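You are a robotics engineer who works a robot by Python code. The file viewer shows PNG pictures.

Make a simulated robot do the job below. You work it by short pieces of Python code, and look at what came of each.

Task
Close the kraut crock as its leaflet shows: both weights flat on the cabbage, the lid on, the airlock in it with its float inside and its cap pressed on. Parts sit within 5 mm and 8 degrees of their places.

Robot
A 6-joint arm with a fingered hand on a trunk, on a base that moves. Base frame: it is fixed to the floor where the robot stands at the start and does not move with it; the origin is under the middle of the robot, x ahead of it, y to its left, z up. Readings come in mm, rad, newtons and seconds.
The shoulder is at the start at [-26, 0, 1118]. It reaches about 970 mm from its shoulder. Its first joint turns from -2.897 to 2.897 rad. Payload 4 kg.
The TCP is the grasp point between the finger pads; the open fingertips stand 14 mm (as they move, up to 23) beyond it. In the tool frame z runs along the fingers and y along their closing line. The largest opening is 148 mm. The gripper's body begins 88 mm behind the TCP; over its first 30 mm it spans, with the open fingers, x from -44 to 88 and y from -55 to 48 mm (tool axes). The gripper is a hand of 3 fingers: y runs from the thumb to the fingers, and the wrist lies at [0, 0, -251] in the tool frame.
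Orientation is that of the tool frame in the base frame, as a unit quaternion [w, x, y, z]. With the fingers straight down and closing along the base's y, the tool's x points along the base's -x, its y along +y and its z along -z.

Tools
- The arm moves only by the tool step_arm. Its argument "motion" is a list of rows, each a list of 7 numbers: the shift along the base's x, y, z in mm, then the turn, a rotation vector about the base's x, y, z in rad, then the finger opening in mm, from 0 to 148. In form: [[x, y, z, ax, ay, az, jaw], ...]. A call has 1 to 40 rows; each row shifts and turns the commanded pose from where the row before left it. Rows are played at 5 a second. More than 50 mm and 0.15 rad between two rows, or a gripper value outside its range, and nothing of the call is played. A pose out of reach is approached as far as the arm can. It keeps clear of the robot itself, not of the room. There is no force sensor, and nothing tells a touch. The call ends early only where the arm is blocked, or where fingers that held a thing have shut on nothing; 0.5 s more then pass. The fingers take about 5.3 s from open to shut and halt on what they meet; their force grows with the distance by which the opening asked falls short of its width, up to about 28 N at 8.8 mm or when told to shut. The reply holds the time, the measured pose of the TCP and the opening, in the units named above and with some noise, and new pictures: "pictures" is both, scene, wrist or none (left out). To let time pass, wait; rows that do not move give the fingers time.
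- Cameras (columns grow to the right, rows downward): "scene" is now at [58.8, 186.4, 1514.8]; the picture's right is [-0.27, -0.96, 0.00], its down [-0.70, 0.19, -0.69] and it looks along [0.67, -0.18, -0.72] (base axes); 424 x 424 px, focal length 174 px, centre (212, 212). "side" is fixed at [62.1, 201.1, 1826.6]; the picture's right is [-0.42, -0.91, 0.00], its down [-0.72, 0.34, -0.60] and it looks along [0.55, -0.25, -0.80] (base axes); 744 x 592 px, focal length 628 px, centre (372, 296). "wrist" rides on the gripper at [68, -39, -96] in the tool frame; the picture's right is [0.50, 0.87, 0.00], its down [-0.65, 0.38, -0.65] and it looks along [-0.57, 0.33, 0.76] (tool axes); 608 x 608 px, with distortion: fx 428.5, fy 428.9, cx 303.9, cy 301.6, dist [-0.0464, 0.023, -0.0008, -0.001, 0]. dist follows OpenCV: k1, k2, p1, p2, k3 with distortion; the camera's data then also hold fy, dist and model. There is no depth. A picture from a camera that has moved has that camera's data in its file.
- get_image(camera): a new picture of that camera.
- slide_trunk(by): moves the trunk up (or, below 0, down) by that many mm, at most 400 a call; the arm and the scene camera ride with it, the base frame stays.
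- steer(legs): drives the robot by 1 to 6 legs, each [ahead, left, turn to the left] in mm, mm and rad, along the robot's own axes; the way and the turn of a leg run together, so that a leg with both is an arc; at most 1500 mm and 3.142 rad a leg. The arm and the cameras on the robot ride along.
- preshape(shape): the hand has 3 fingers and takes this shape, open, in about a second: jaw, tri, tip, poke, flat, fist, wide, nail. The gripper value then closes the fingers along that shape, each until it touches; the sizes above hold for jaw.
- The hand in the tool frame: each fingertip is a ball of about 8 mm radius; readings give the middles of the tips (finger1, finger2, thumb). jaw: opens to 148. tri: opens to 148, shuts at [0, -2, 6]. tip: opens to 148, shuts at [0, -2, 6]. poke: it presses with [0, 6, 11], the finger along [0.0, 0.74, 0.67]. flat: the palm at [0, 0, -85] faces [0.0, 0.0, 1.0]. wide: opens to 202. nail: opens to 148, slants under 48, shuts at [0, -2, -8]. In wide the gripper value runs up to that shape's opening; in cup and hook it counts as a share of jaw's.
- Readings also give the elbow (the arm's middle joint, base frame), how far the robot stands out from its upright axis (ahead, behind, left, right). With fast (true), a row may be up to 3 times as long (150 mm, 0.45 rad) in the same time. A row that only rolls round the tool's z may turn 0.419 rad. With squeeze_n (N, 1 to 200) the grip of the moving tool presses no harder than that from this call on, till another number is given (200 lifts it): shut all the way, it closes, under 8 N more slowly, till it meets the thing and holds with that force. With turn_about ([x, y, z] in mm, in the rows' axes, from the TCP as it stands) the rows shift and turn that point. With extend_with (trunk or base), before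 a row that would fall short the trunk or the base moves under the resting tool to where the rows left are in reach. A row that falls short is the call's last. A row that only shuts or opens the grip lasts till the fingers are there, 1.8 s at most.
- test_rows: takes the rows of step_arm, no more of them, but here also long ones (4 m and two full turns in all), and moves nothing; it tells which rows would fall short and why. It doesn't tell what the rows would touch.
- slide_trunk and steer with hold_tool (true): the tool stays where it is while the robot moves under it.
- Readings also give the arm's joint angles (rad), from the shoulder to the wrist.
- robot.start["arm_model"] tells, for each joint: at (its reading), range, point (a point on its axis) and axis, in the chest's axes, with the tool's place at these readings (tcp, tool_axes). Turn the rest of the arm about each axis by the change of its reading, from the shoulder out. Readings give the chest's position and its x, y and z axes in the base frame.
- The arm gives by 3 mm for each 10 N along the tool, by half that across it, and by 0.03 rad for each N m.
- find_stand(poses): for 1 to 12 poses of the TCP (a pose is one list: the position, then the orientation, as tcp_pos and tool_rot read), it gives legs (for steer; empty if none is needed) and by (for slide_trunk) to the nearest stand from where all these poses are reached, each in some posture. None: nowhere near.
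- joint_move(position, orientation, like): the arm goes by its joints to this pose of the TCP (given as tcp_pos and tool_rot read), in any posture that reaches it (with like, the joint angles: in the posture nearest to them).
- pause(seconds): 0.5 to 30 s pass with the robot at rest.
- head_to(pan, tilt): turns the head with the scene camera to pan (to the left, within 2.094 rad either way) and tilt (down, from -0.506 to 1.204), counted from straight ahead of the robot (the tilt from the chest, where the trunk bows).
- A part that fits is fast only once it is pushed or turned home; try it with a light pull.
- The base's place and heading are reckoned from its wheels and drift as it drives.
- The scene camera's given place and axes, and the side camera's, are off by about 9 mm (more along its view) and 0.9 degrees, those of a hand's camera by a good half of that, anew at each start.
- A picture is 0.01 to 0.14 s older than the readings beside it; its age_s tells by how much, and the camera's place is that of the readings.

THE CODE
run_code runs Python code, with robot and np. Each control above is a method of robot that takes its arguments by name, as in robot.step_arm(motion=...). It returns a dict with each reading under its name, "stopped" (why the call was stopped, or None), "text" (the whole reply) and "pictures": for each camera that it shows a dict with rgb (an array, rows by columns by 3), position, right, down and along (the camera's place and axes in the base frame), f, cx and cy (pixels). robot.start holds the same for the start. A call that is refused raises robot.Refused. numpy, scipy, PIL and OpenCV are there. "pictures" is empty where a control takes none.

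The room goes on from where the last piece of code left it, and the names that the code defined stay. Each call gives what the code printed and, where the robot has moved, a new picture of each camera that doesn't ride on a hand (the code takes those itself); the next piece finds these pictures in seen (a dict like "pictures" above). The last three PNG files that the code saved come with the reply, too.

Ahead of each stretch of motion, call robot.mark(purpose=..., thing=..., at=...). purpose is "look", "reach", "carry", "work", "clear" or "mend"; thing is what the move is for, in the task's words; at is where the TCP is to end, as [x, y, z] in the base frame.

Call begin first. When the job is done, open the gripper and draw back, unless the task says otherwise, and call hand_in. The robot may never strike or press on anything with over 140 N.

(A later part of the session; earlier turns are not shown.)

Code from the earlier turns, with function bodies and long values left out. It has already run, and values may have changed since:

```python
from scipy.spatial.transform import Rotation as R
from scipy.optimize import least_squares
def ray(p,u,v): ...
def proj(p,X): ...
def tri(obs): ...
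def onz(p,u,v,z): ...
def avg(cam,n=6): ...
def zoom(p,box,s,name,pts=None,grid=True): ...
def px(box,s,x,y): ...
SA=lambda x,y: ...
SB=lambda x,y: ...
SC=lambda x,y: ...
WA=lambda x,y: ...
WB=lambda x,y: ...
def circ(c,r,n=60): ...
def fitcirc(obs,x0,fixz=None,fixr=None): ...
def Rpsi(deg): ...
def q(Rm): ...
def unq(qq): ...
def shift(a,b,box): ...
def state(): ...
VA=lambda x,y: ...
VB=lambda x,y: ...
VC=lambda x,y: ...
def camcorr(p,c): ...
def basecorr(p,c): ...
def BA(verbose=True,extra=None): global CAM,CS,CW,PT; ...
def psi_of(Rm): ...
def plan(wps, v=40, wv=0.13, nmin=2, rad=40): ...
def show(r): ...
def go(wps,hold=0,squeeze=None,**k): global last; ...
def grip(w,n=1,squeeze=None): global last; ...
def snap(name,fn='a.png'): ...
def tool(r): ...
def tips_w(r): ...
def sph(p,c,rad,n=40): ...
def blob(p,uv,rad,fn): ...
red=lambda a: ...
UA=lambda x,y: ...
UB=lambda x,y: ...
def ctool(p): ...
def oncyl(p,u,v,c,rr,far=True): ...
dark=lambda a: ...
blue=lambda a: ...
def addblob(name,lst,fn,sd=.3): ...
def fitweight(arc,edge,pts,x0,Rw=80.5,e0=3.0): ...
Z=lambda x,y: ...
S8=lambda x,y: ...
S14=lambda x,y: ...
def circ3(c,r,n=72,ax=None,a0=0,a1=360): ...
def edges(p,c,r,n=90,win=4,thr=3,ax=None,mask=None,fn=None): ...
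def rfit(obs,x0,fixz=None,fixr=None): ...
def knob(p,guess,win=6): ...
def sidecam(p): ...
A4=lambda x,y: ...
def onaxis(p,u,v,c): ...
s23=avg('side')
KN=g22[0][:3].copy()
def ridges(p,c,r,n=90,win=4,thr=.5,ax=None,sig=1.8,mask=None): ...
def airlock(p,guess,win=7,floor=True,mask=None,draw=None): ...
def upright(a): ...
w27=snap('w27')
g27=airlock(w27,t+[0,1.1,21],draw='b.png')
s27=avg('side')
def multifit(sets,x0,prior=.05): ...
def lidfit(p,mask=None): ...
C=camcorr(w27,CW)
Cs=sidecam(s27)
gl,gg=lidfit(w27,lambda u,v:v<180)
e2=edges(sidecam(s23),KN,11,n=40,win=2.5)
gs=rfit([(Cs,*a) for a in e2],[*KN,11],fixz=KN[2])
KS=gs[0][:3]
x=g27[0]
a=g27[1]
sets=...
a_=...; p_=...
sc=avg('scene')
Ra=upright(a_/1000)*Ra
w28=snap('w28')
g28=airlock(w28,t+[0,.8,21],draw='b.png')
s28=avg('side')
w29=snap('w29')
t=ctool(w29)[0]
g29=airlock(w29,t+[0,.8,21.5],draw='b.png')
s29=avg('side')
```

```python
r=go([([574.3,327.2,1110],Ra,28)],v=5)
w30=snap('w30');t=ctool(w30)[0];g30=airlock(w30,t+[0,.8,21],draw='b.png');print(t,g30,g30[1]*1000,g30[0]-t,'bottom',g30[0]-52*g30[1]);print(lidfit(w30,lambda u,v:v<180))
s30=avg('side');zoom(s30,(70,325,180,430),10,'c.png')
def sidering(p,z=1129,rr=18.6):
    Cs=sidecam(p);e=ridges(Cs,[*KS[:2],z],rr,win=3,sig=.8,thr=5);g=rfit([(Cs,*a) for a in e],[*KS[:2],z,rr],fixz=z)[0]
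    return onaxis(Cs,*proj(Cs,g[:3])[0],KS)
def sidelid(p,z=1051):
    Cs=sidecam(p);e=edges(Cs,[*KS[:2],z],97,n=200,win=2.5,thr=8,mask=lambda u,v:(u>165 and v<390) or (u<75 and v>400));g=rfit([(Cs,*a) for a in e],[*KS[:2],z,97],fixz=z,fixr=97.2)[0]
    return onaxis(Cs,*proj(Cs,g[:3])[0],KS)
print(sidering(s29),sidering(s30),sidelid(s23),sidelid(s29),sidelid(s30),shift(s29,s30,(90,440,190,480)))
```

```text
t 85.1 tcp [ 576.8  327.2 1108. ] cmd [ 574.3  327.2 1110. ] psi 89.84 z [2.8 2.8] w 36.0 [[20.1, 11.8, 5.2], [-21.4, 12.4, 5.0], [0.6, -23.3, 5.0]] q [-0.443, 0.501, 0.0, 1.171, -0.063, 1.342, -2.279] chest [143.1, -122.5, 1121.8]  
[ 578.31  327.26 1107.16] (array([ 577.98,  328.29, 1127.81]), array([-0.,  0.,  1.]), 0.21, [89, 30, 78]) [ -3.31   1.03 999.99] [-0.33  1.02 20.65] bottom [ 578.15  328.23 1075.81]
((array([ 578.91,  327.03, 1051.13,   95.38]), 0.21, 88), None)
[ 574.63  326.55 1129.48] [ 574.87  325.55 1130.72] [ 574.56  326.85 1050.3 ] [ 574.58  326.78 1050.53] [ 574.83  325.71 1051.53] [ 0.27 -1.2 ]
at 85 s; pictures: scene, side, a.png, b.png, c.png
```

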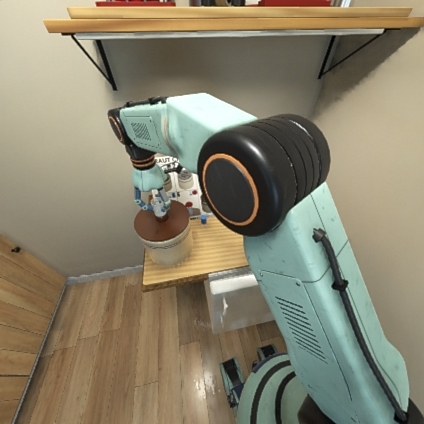

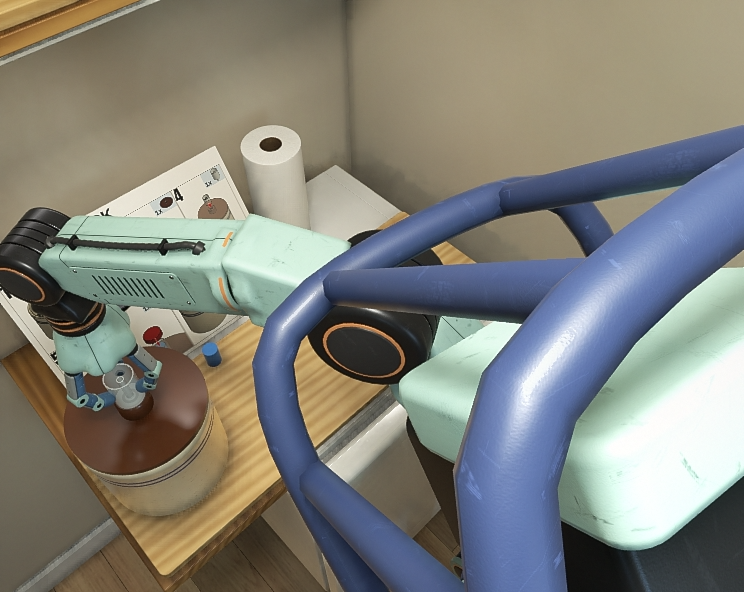

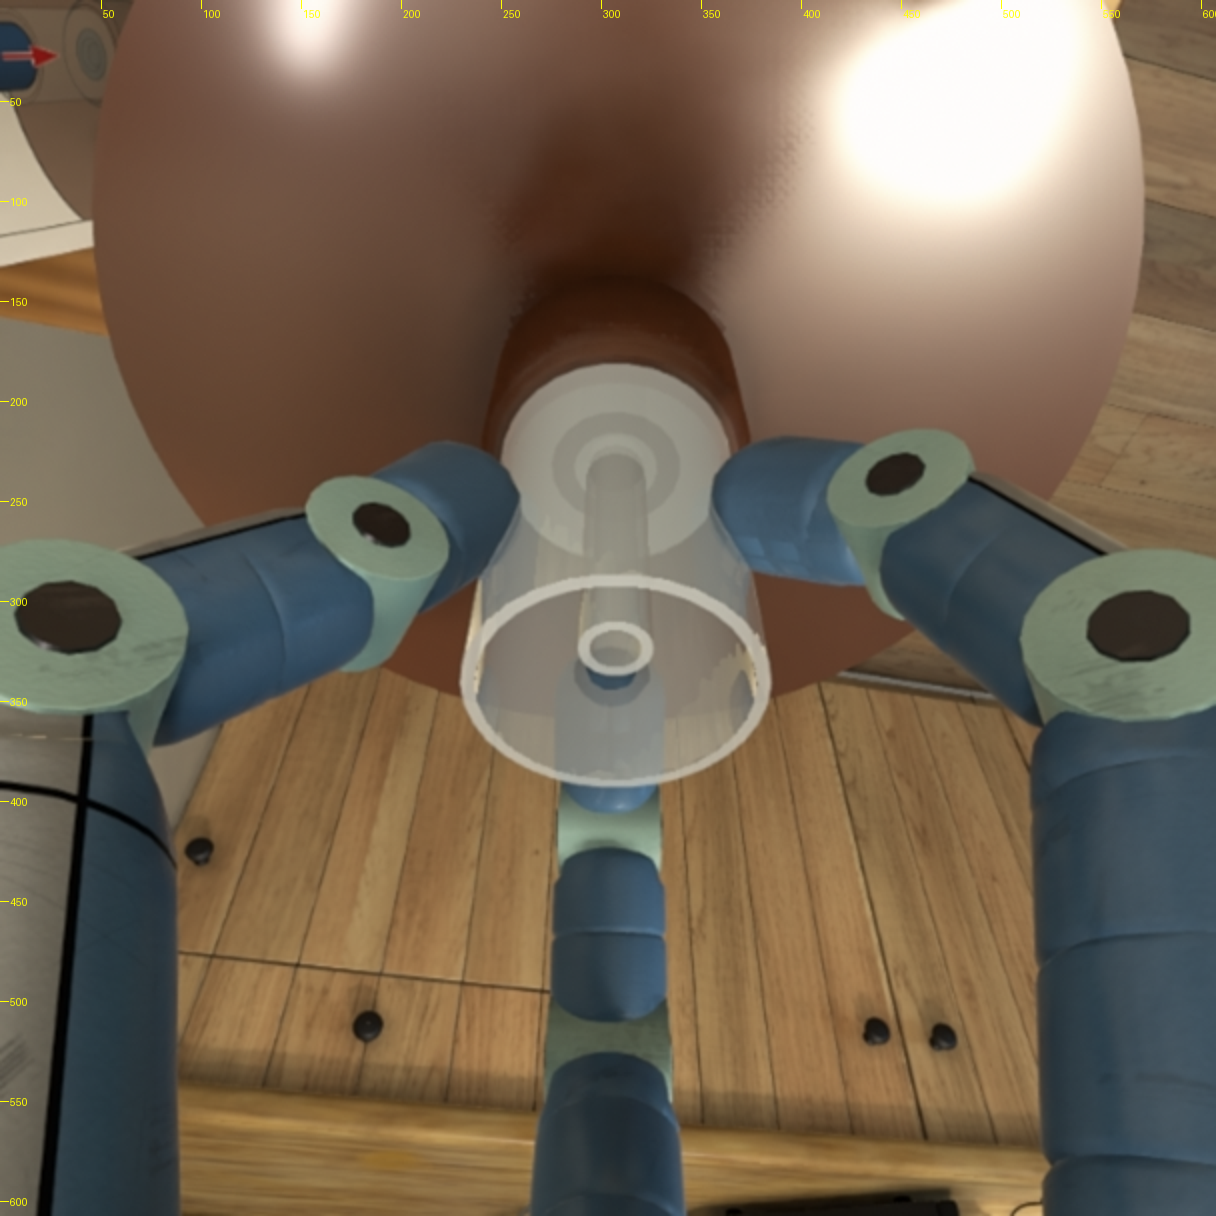

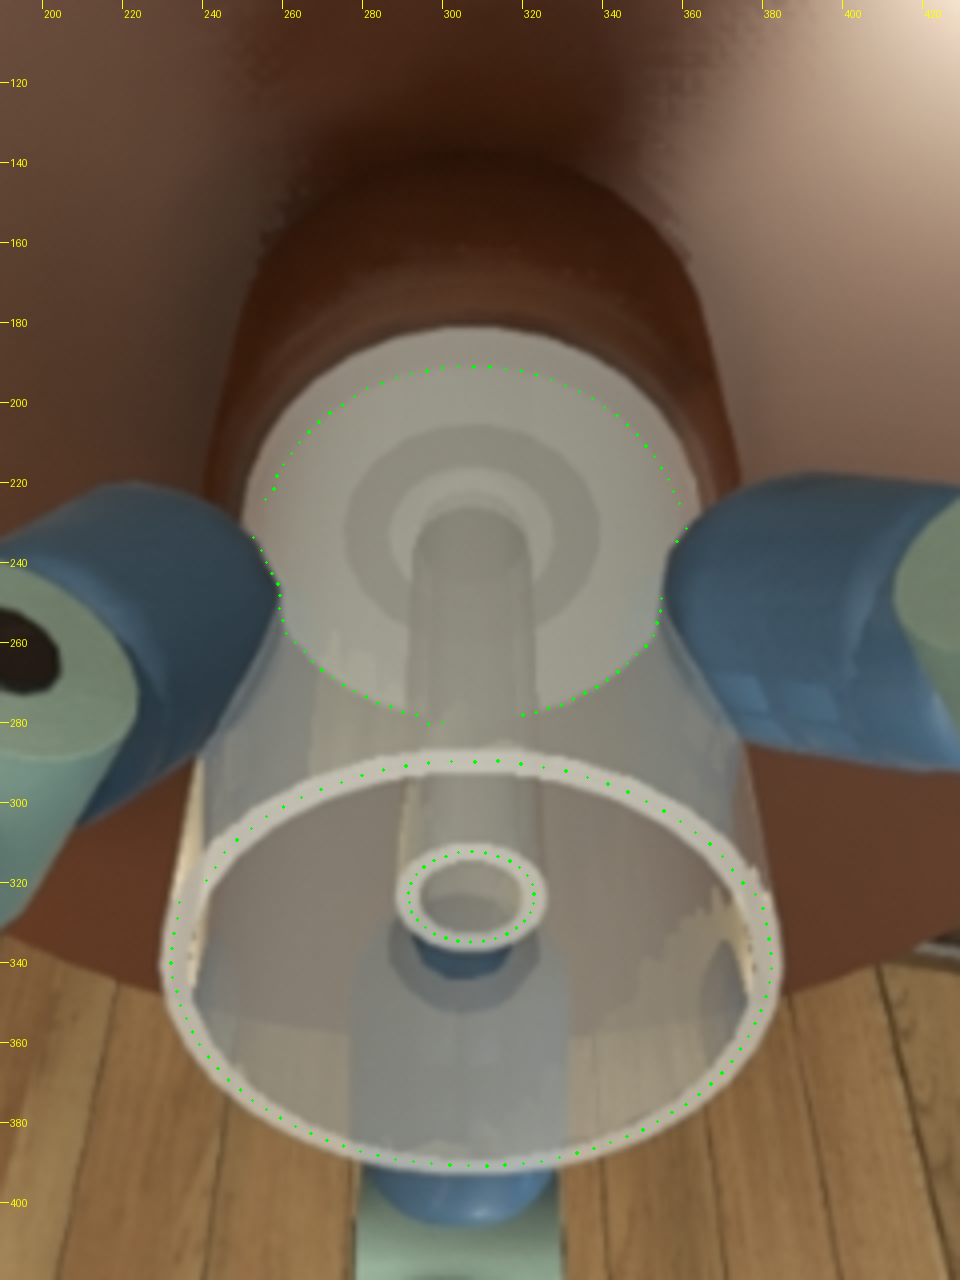

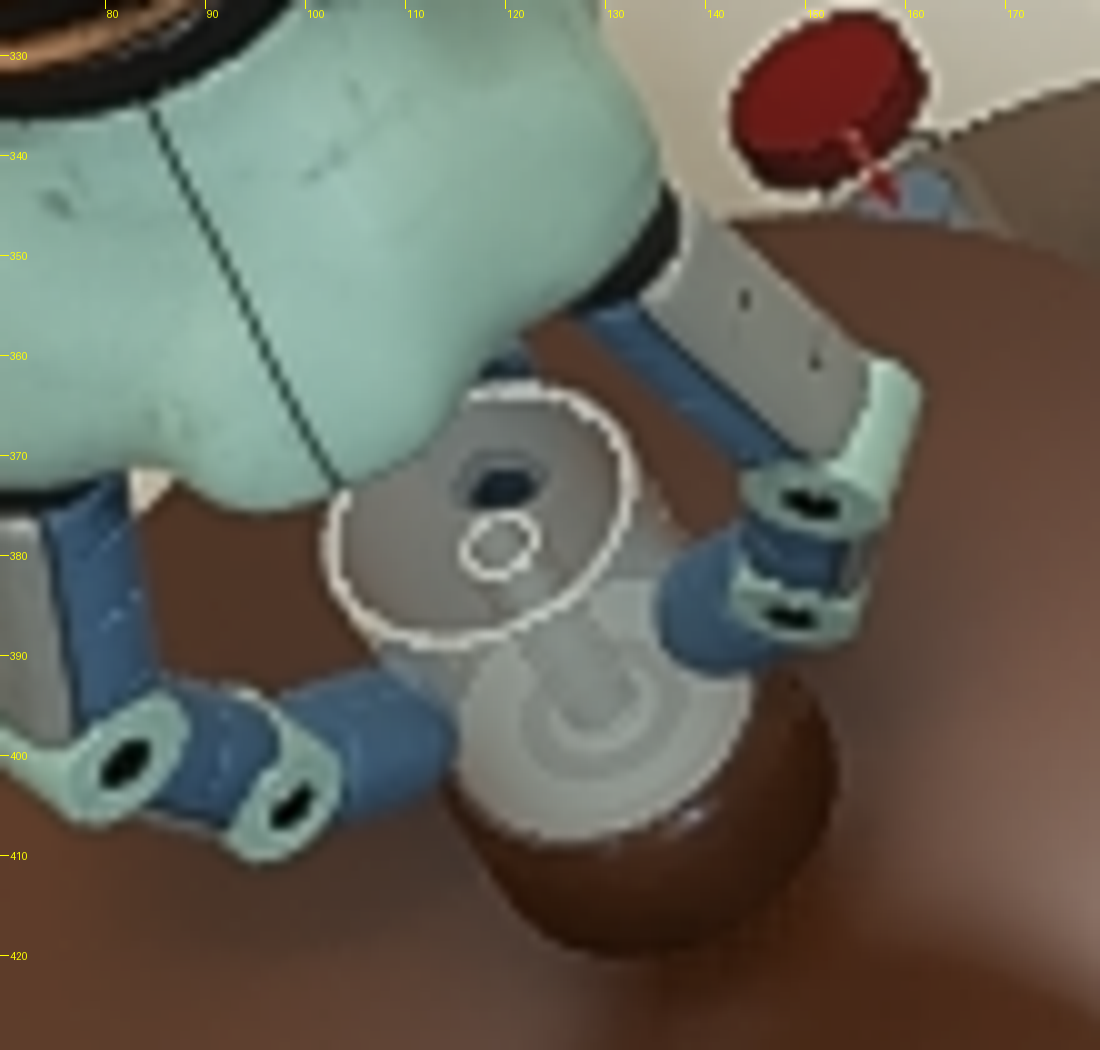

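```python
robot.mark(purpose='clear',thing='airlock',at=[576,327,1165])
r=go([([574.0,327.4,1106.5],Ra,28)],v=6)
r=grip(54,1)
w31=snap('w31','c.png');t=ctool(w31)[0];g31=airlock(w31,[577,328,1128.5]);print(t,g31,g31[1]*1000);print(lidfit(w31,lambda u,v:v<180))
robot.mark(purpose='reach',thing='float',at=[723,208.6,906])
r=go([([574,327.4,1172],Rpsi(90),54),([722,208.6,1160],Rpsi(90),48),([721.5,208.6,942],Rpsi(90),46)],v=32,rad=30)
w32=snap('w32');print(ctool(w32)[0]);s32=avg('side');zoom(s32,(30,300,260,530),5,'b.png');print(sidering(s32),sidelid(s32))
```

```text
t 85.9 tcp [ 575.6  325.8 1107.8] cmd [ 574.   327.4 1106.5] psi 89.84 z [2.8 2.8] w 37.7 [[20.1, 11.8, 5.2], [-21.4, 12.4, 5.0], [-0.2, -24.4, 5.2]] q [-0.443, 0.499, 0.0, 1.173, -0.063, 1.339, -2.278] chest [142.7, -122.8, 1121.9]  
t 86.9 tcp [ 576.1  326.4 1106.8] cmd [ 574.   327.4 1106.5] psi 89.84 z [2.8 2.8] w 53.1 [[29.8, 17.0, 6.3], [-29.3, 17.2, 5.8], [0.3, -34.4, 5.6]] q [-0.443, 0.499, 0.0, 1.175, -0.063, 1.337, -2.278] chest [142.8, -122.7, 1121.9]  
[ 576.27  326.34 1106.44] (array([ 576.63,  327.39, 1128.11]), array([-0., -0.,  1.]), 0.21, [89, 30, 78]) [  -1.69   -0.53 1000.  ]
((array([ 577.22,  326.58, 1051.13,   95.56]), 0.15, 108), None)
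t 90.7 tcp [723.6 208.1 941.8] cmd [721.5 208.6 942. ] psi 89.84 z [0. 0.] w 47.0 [[26.9, 15.6, 5.5], [-27.2, 16.5, 5.8], [-0.4, -30.4, 5.9]] q [-0.117, 0.759, 0.0, 1.164, -0.017, 1.08, -2.609] chest [142.8, -122.7, 1121.9]  
[724.29 207.29 942.62]
[ 574.87  325.57 1130.83] [ 574.85  325.66 1052.29]
at 91 s; pictures: scene, side, c.png, a.png, b.png
```

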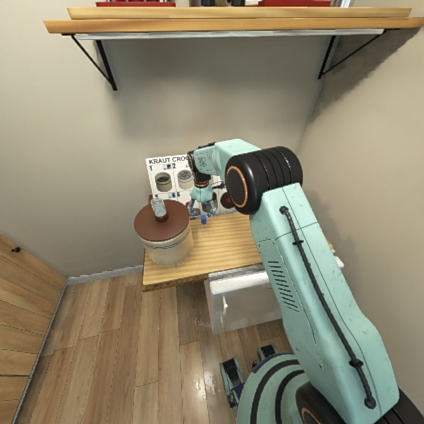

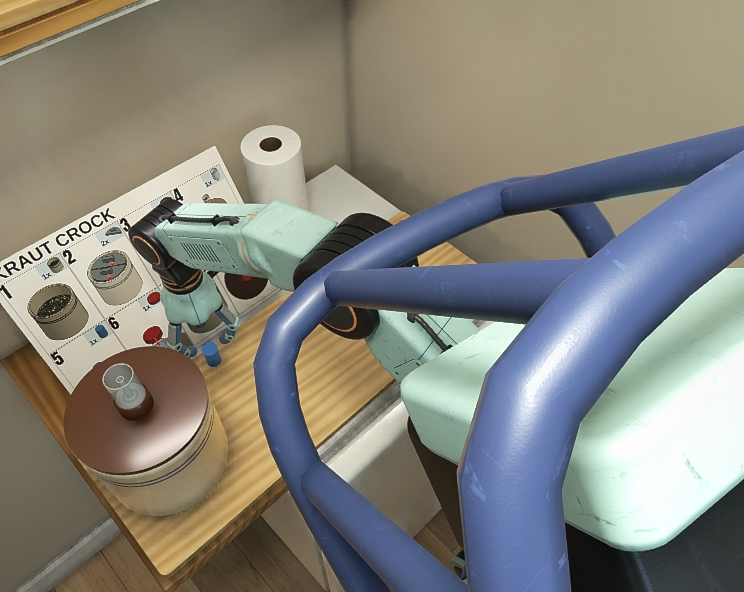

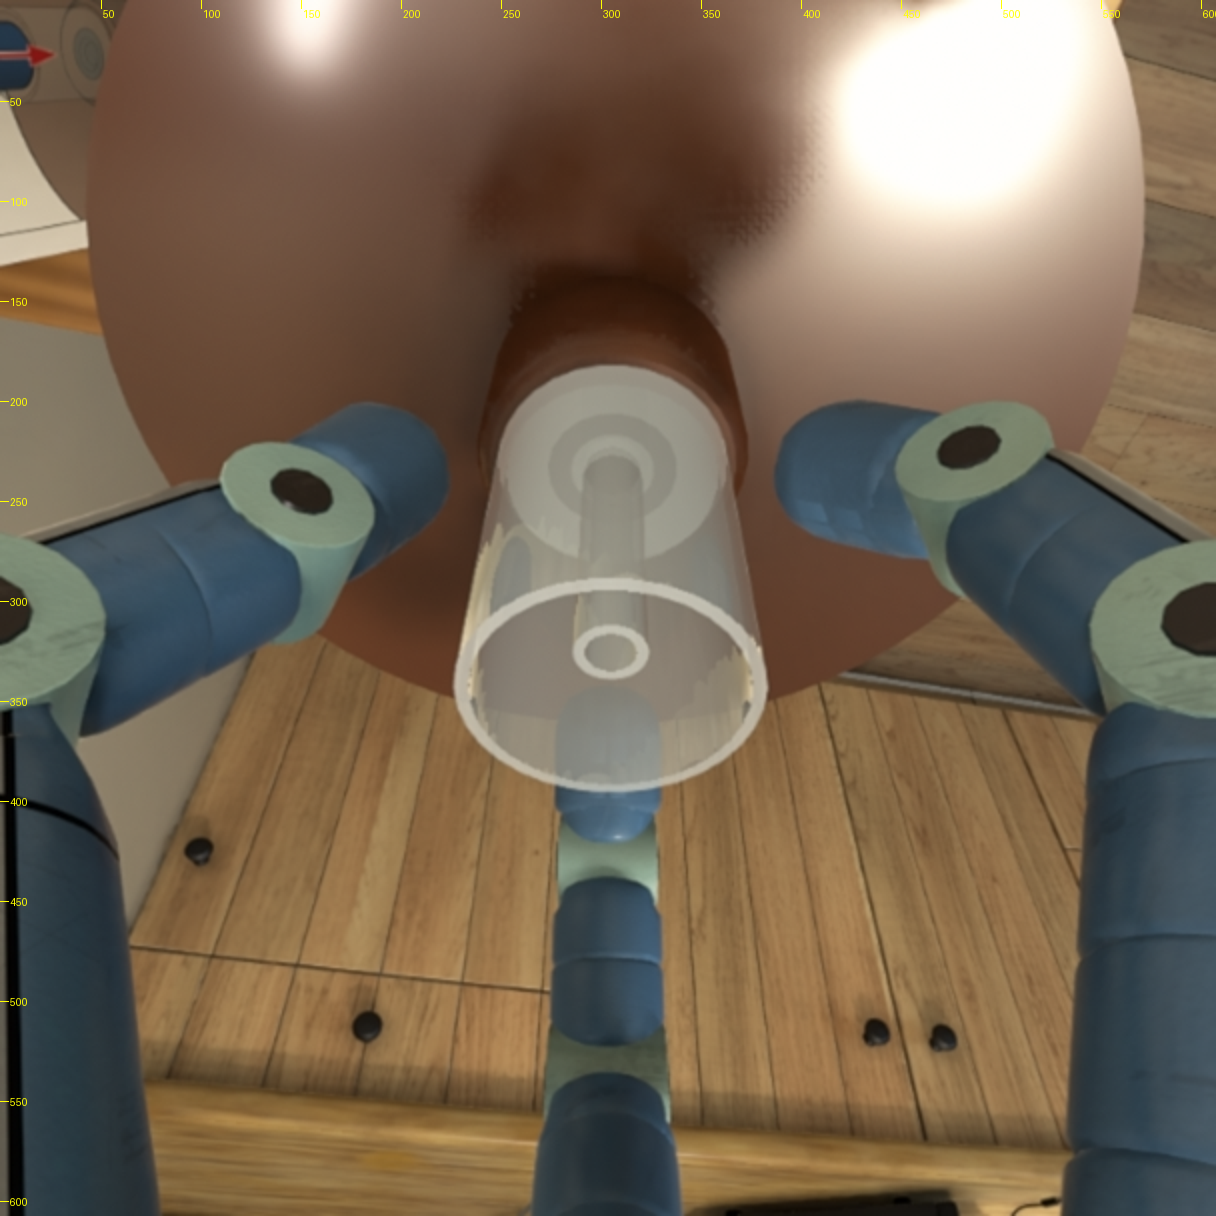

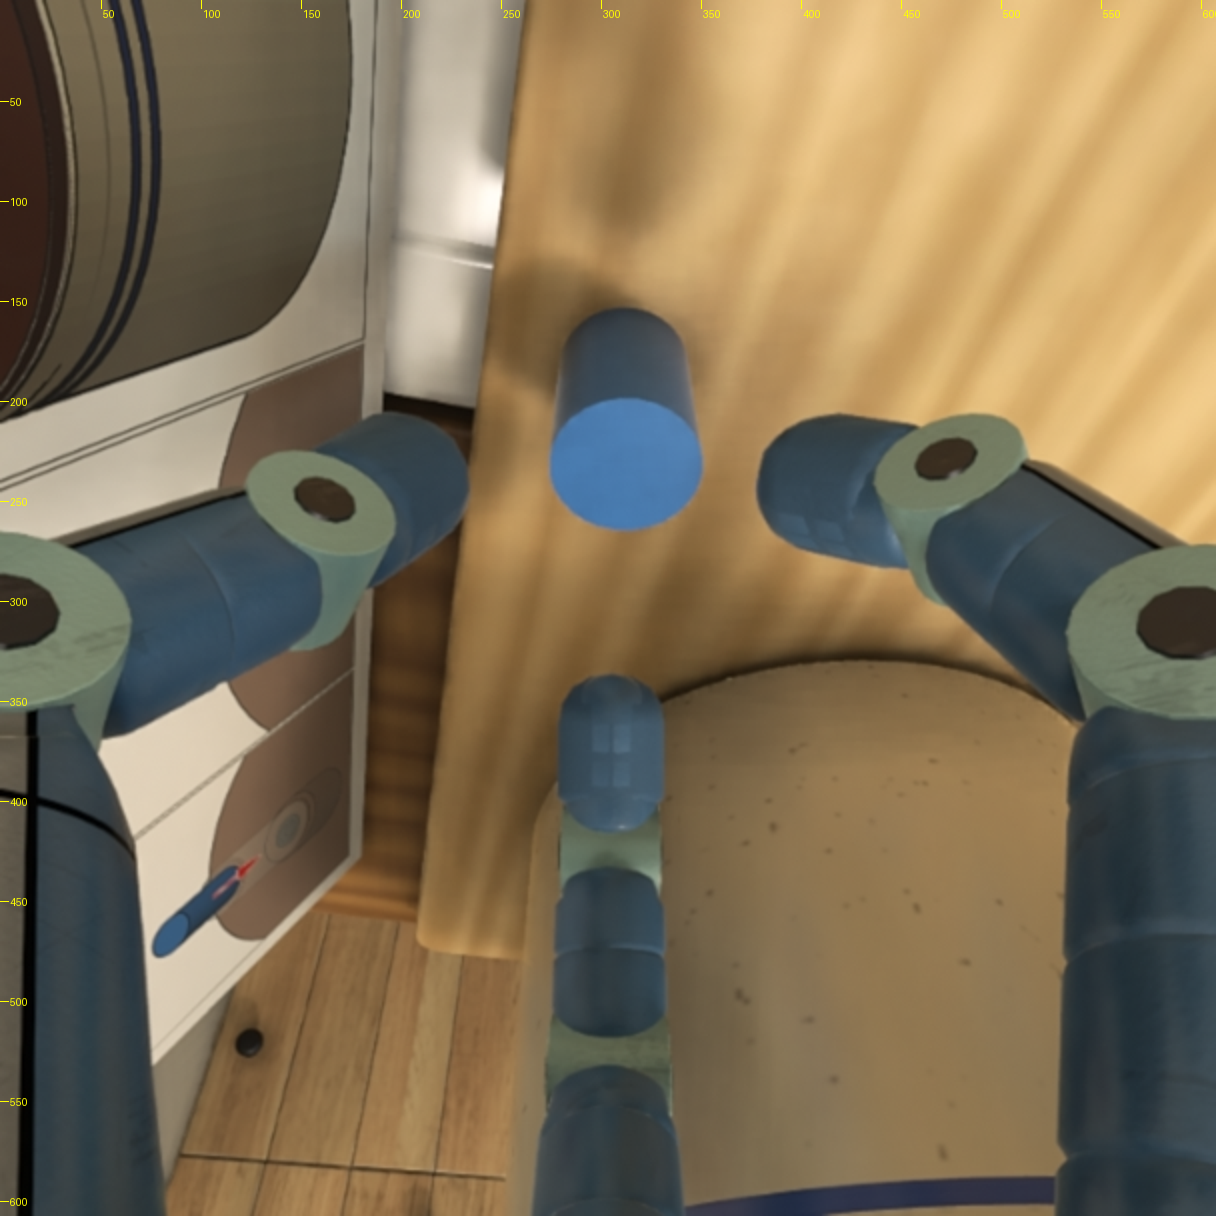

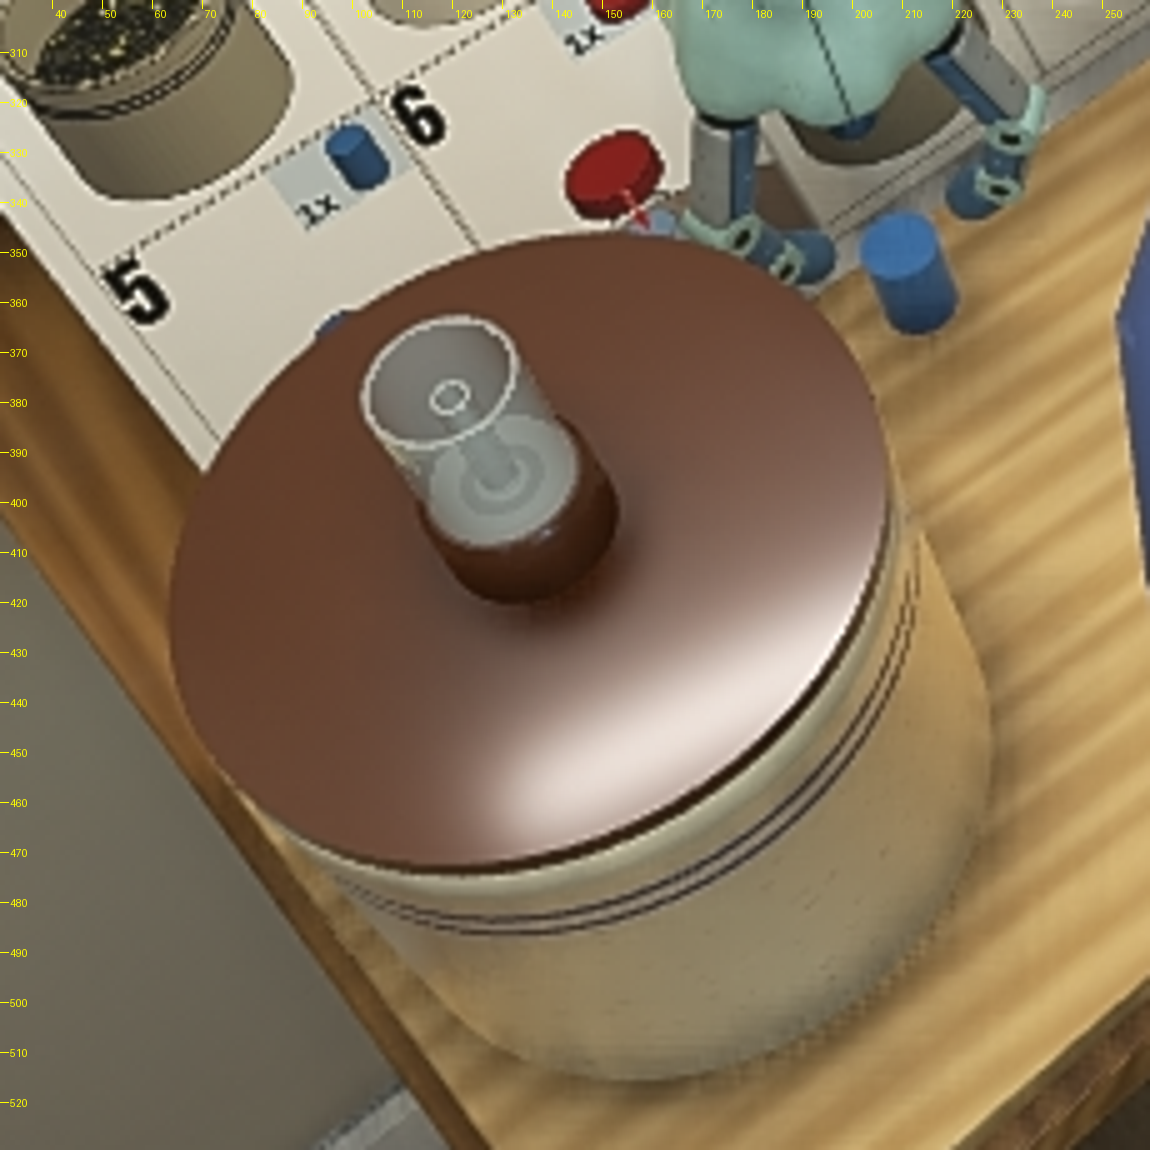

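```python
C=camcorr(w32,CW)
e=edges(C,[723,208.6,908],13.4,win=6);
for z in (907,908,909):print(rfit([(C,*a) for a in e],[723,208.6,z,13.4],fixz=z))
Cs=sidecam(s32);es=edges(Cs,[723,208.6,908],13.4,n=40,win=2)
g=rfit([(C,*a) for a in e]+[(Cs,*a) for a in es],[723,208.6,908,13.4]);print(g);FL=g[0]
eb=edges(C,[*FL[:2],872],FL[3],win=5,mask=lambda u,v:v<175)
for z in (870,872,874):print(rfit([(C,*a) for a in eb],[723,208.6,z,13.4],fixz=z))
zoom(w32,(240,130,390,290),6,'a.png',e+eb)
```

```text
(array([721.23, 209.48, 907.  ,  13.66]), 0.1, 90)
(array([721.56, 208.94, 908.  ,  13.55]), 0.1, 90)
(array([721.9 , 208.4 , 909.  ,  13.45]), 0.1, 90)
(array([721.95, 208.32, 909.14,  13.44]), 0.09, 130)
(array([721.79, 208.85, 870.  ,  13.31]), 0.07, 35)
(array([722.31, 208.02, 872.  ,  13.15]), 0.07, 35)
(array([722.83, 207.18, 874.  ,  12.99]), 0.07, 35)
at 91 s; pictures: a.png
```

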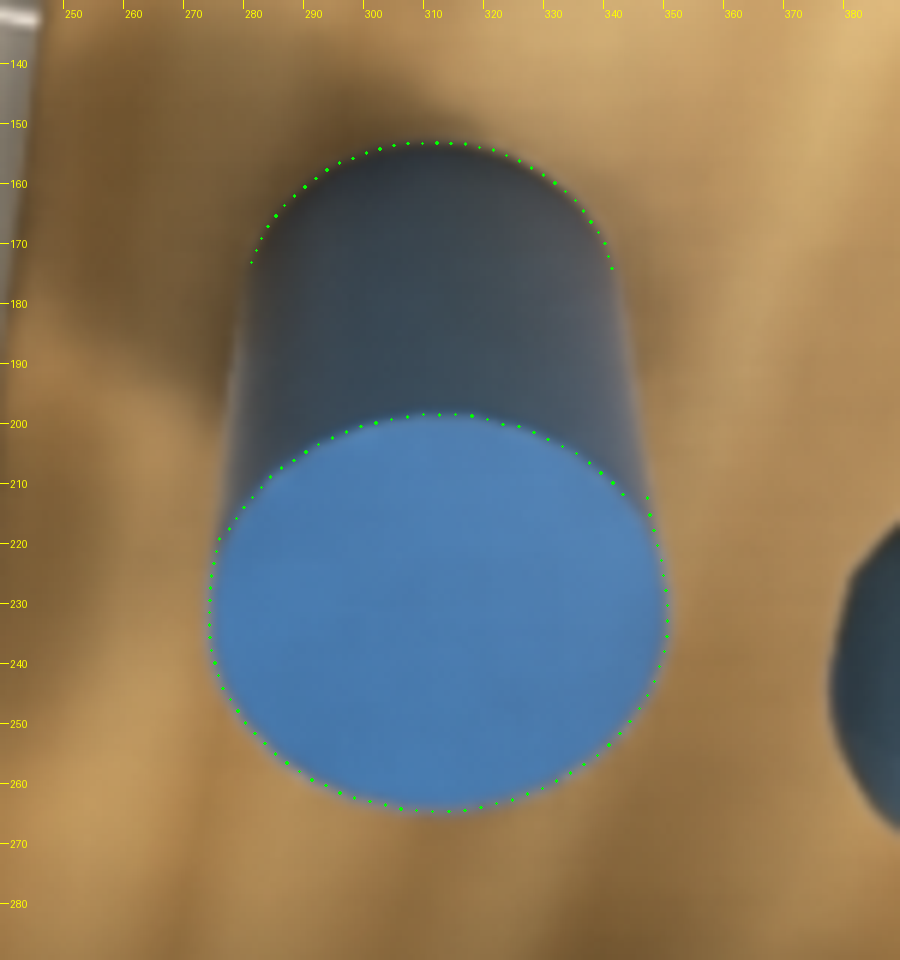

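```python
def cyl(p,guess,rr,h,win=7,draw=None,vmax=None,box=(190,140,430,400)):
    C=camcorr(p,CW);x=np.array(guess[:3],float);a=np.array([0,0,1.])
    for w_ in (win,4,2.5):
        ax=[-a[1],a[0]];vb=proj(C,x-h*a)[0][1]
        sets=[(C,edges(C,x,rr,win=w_,ax=ax,thr=2),0,rr),(C,edges(C,x-h*a,rr,win=w_,ax=ax,thr=2,mask=lambda u,v:v<vb-8),-h,rr)]
        x,a,e=multifit(sets,x);a=a/1000
    if draw: zoom(p,box,4,draw,sets[0][1]+sets[1][1])
    return x,a,e,[len(s_[1]) for s_ in sets]
r=go([([718.9,209.4,925],Rpsi(90),46),([718.9,209.4,905],Rpsi(90),42)],v=12,rad=6)
w33=snap('w33','c.png');t=ctool(w33)[0];g=cyl(w33,FL,13.45,38,draw='b.png');print(t,g,g[1]*1000)
if g[2]<.4 and g[3][0]>60 and np.linalg.norm(g[0][:2]-t[:2])<2:
    r=grip(18,2,squeeze=8)
    w34=snap('w34');t=ctool(w34)[0];g34=cyl(w34,g[0],13.45,38,draw='b.png');print(t,g34,g34[1]*1000,g34[0]-t)
```

```text
t 92.1 tcp [720.3 208.9 905.2] cmd [718.9 209.4 905. ] psi 89.84 z [0.  2.8] w 40.9 [[25.1, 15.5, 6.6], [-25.2, 13.7, 6.4], [-0.5, -28.6, 5.7]] q [-0.12, 0.801, 0.0, 1.196, -0.019, 1.005, -2.604] chest [142.8, -122.7, 1121.9]  
[721.44 209.04 905.96] (array([721.57, 208.86, 909.24]), array([ 0., -0.,  1.]), 0.12, [90, 38]) [  1.2   -4.91 999.99]
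t 93.5 tcp [720.2 208.7 905.3] cmd [718.9 209.4 905. ] psi 89.84 z [0.  2.8] w 25.0 [[17.1, 8.5, 4.9], [-16.1, 9.4, 5.0], [0.2, -18.6, 4.6]] q [-0.12, 0.801, 0.0, 1.196, -0.019, 1.005, -2.604] chest [142.8, -122.7, 1121.9]  
[721.34 208.94 906.06] (array([721.58, 209.61, 910.41]), array([0.01, 0.02, 1.  ]), 0.12, [88, 38]) [ 11.13  21.75 999.7 ] [0.24 0.67 4.35]
at 94 s; pictures: scene, side, c.png, a.png, b.png
```

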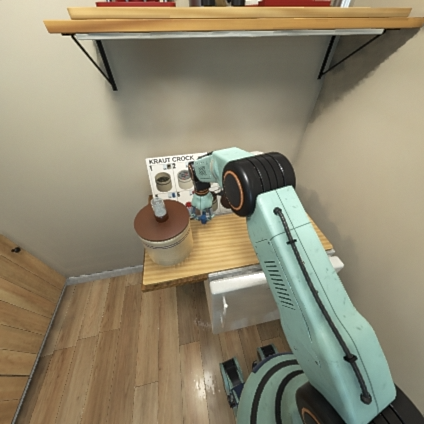

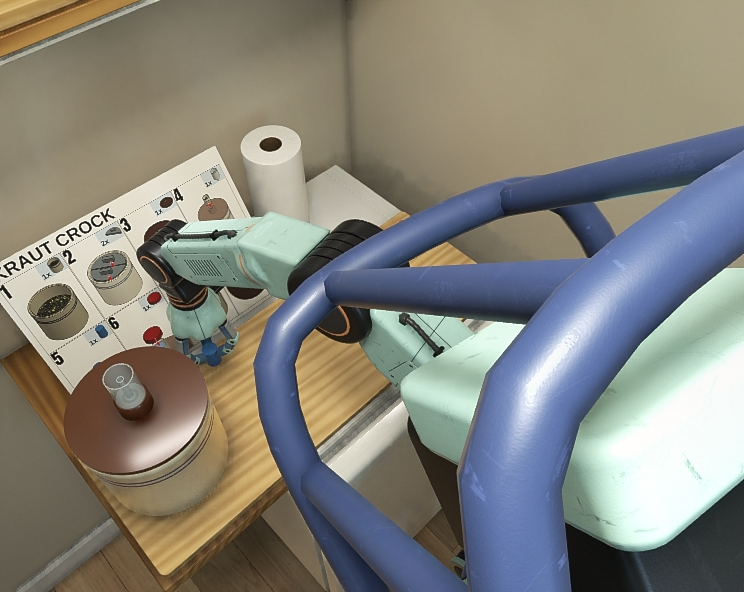

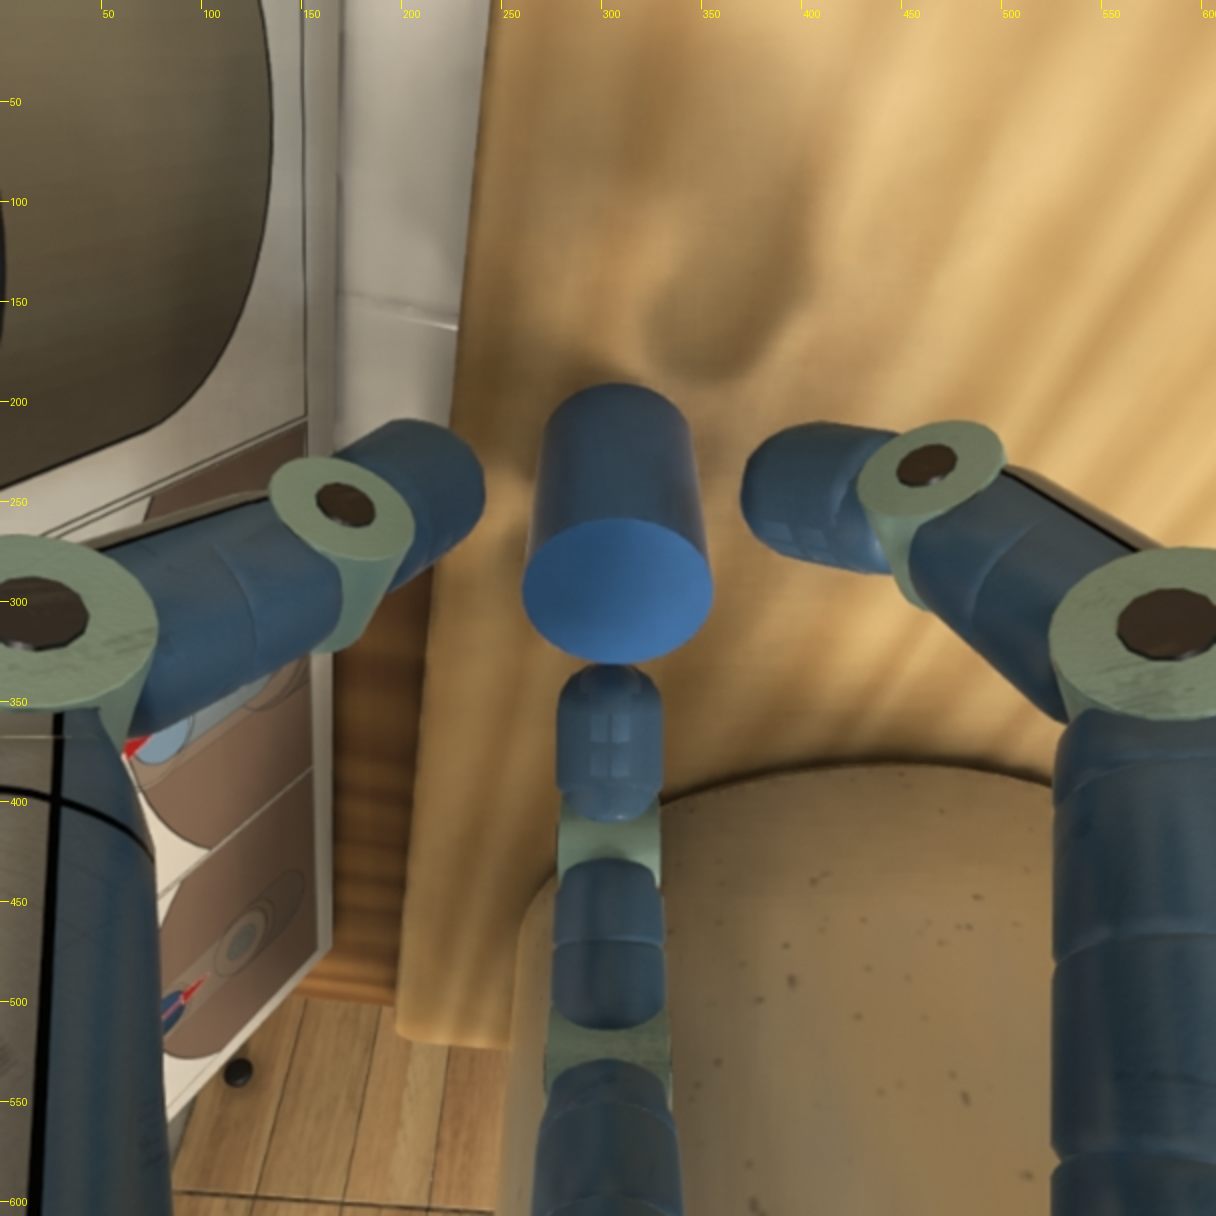

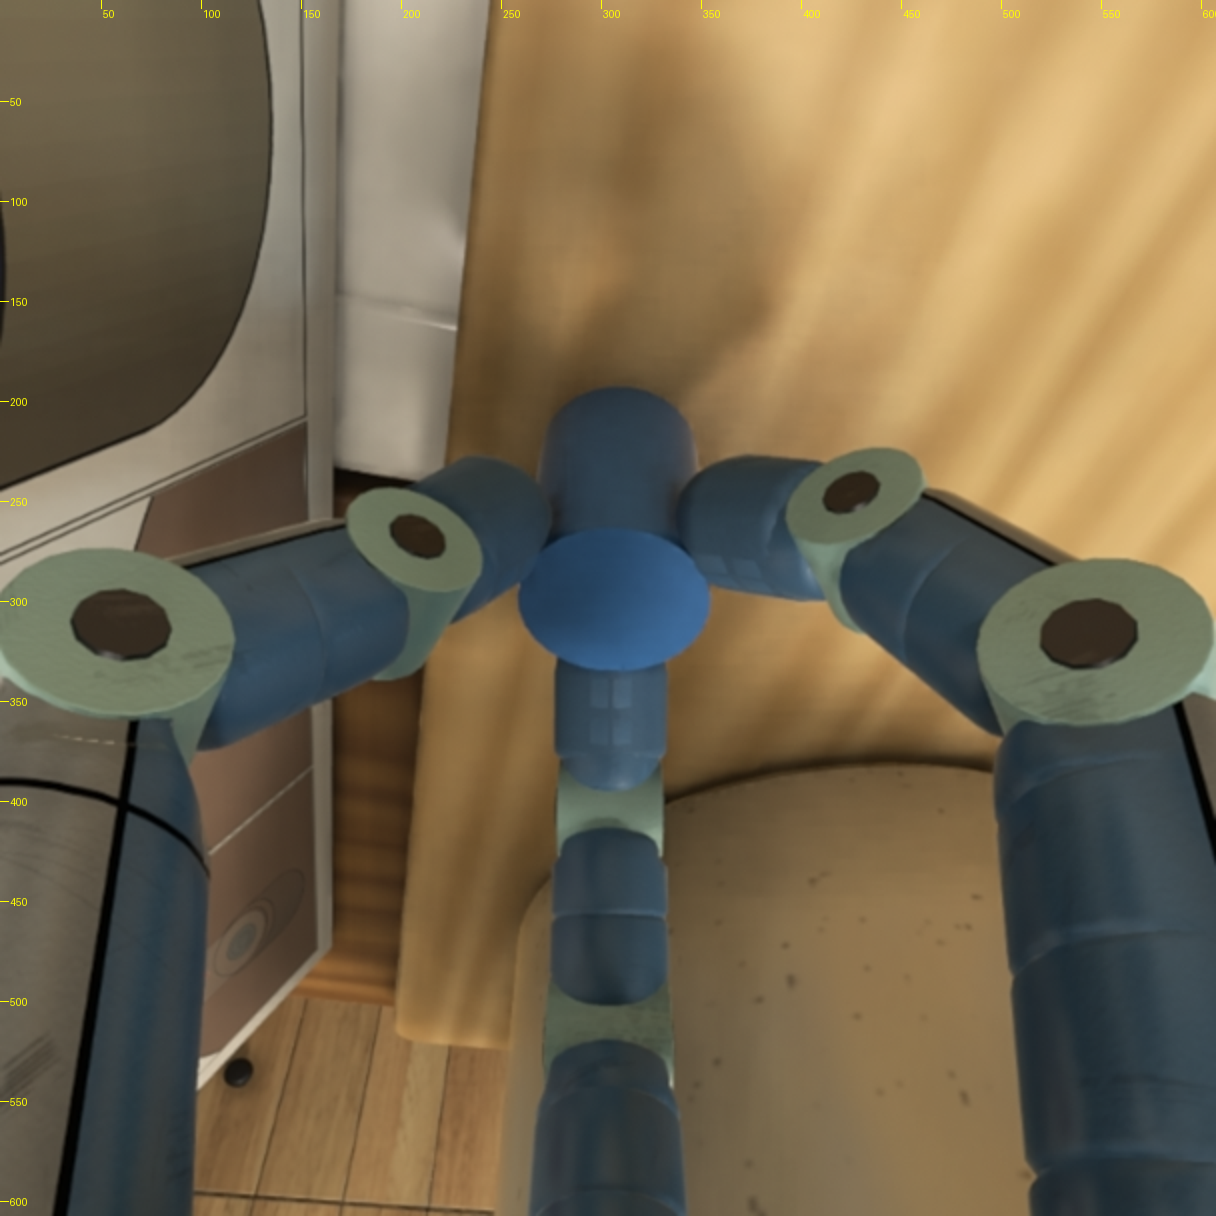

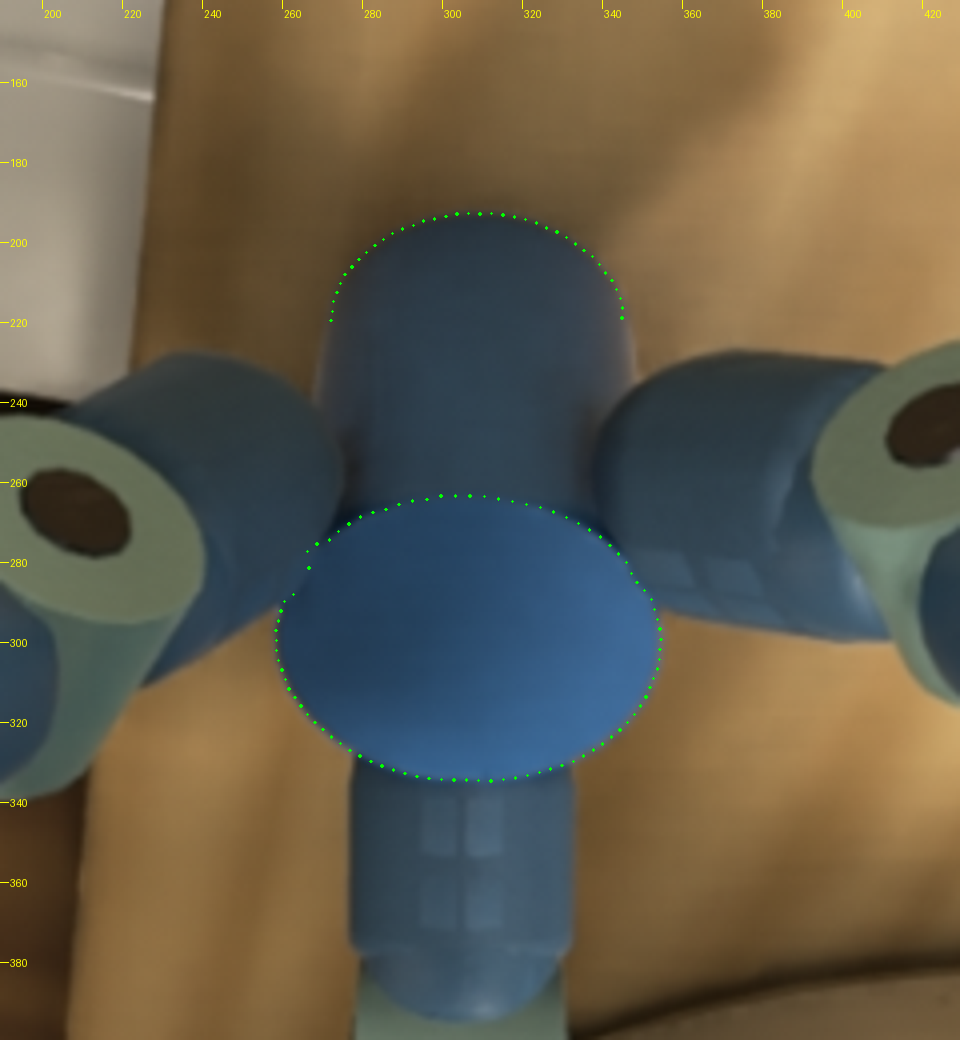

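```python
robot.mark(purpose='carry',thing='float',at=[576.5,327,1143])
Rf=upright(g34[1])*Rpsi(90)
r=go([([714,207,1095],Rpsi(90),18),([645,265,1186],Rf,18),([574.5,327.2,1186],Rf,18),([574.5,327.2,1170],Rf,18)],v=30,rad=35)
w35=snap('w35');t=ctool(w35)[0];g35=cyl(w35,t+[.2,.6,4.3],13.45,38,draw='b.png',box=(190,80,430,380));print(t,g35,g35[1]*1000,g35[0]-t,'bottom',g35[0]-38*g35[1])
C=camcorr(w35,CW);e=ridges(C,[576.6,327.4,1128.7],18.6,win=6,thr=2);print('rim',rfit([(C,*a) for a in e],[576,327,1128.7,18.6],fixz=1128.7),lidfit(w35,lambda u,v:False))
s35=avg('side');zoom(s35,(60,315,180,430),9,'c.png')
```

```text
t 97.4 tcp [ 575.5  326.5 1170.1] cmd [ 574.5  327.2 1170. ] psi 89.99 z [12.7 18.4] w 24.7 [[17.1, 8.5, 4.9], [-16.1, 9.4, 5.0], [0.2, -18.6, 4.6]] q [-0.449, 0.475, 0.0, 1.033, -0.058, 1.485, -2.285] chest [142.8, -122.7, 1121.9]  
[ 576.12  325.91 1171.16] (array([ 576.44,  326.36, 1175.65]), array([ 0.  , -0.01,  1.  ]), 0.14, [88, 36]) [  4.37  -7.42 999.96] [0.32 0.46 4.49] bottom [ 576.28  326.65 1137.65]
rim (array([ 576.91,  327.11, 1128.7 ,   18.56]), 0.14, 63) ((array([ 577.27,  326.79, 1051.13,   96.2 ]), 0.18, 109), None)
at 97 s; pictures: scene, side, a.png, b.png, c.png
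```

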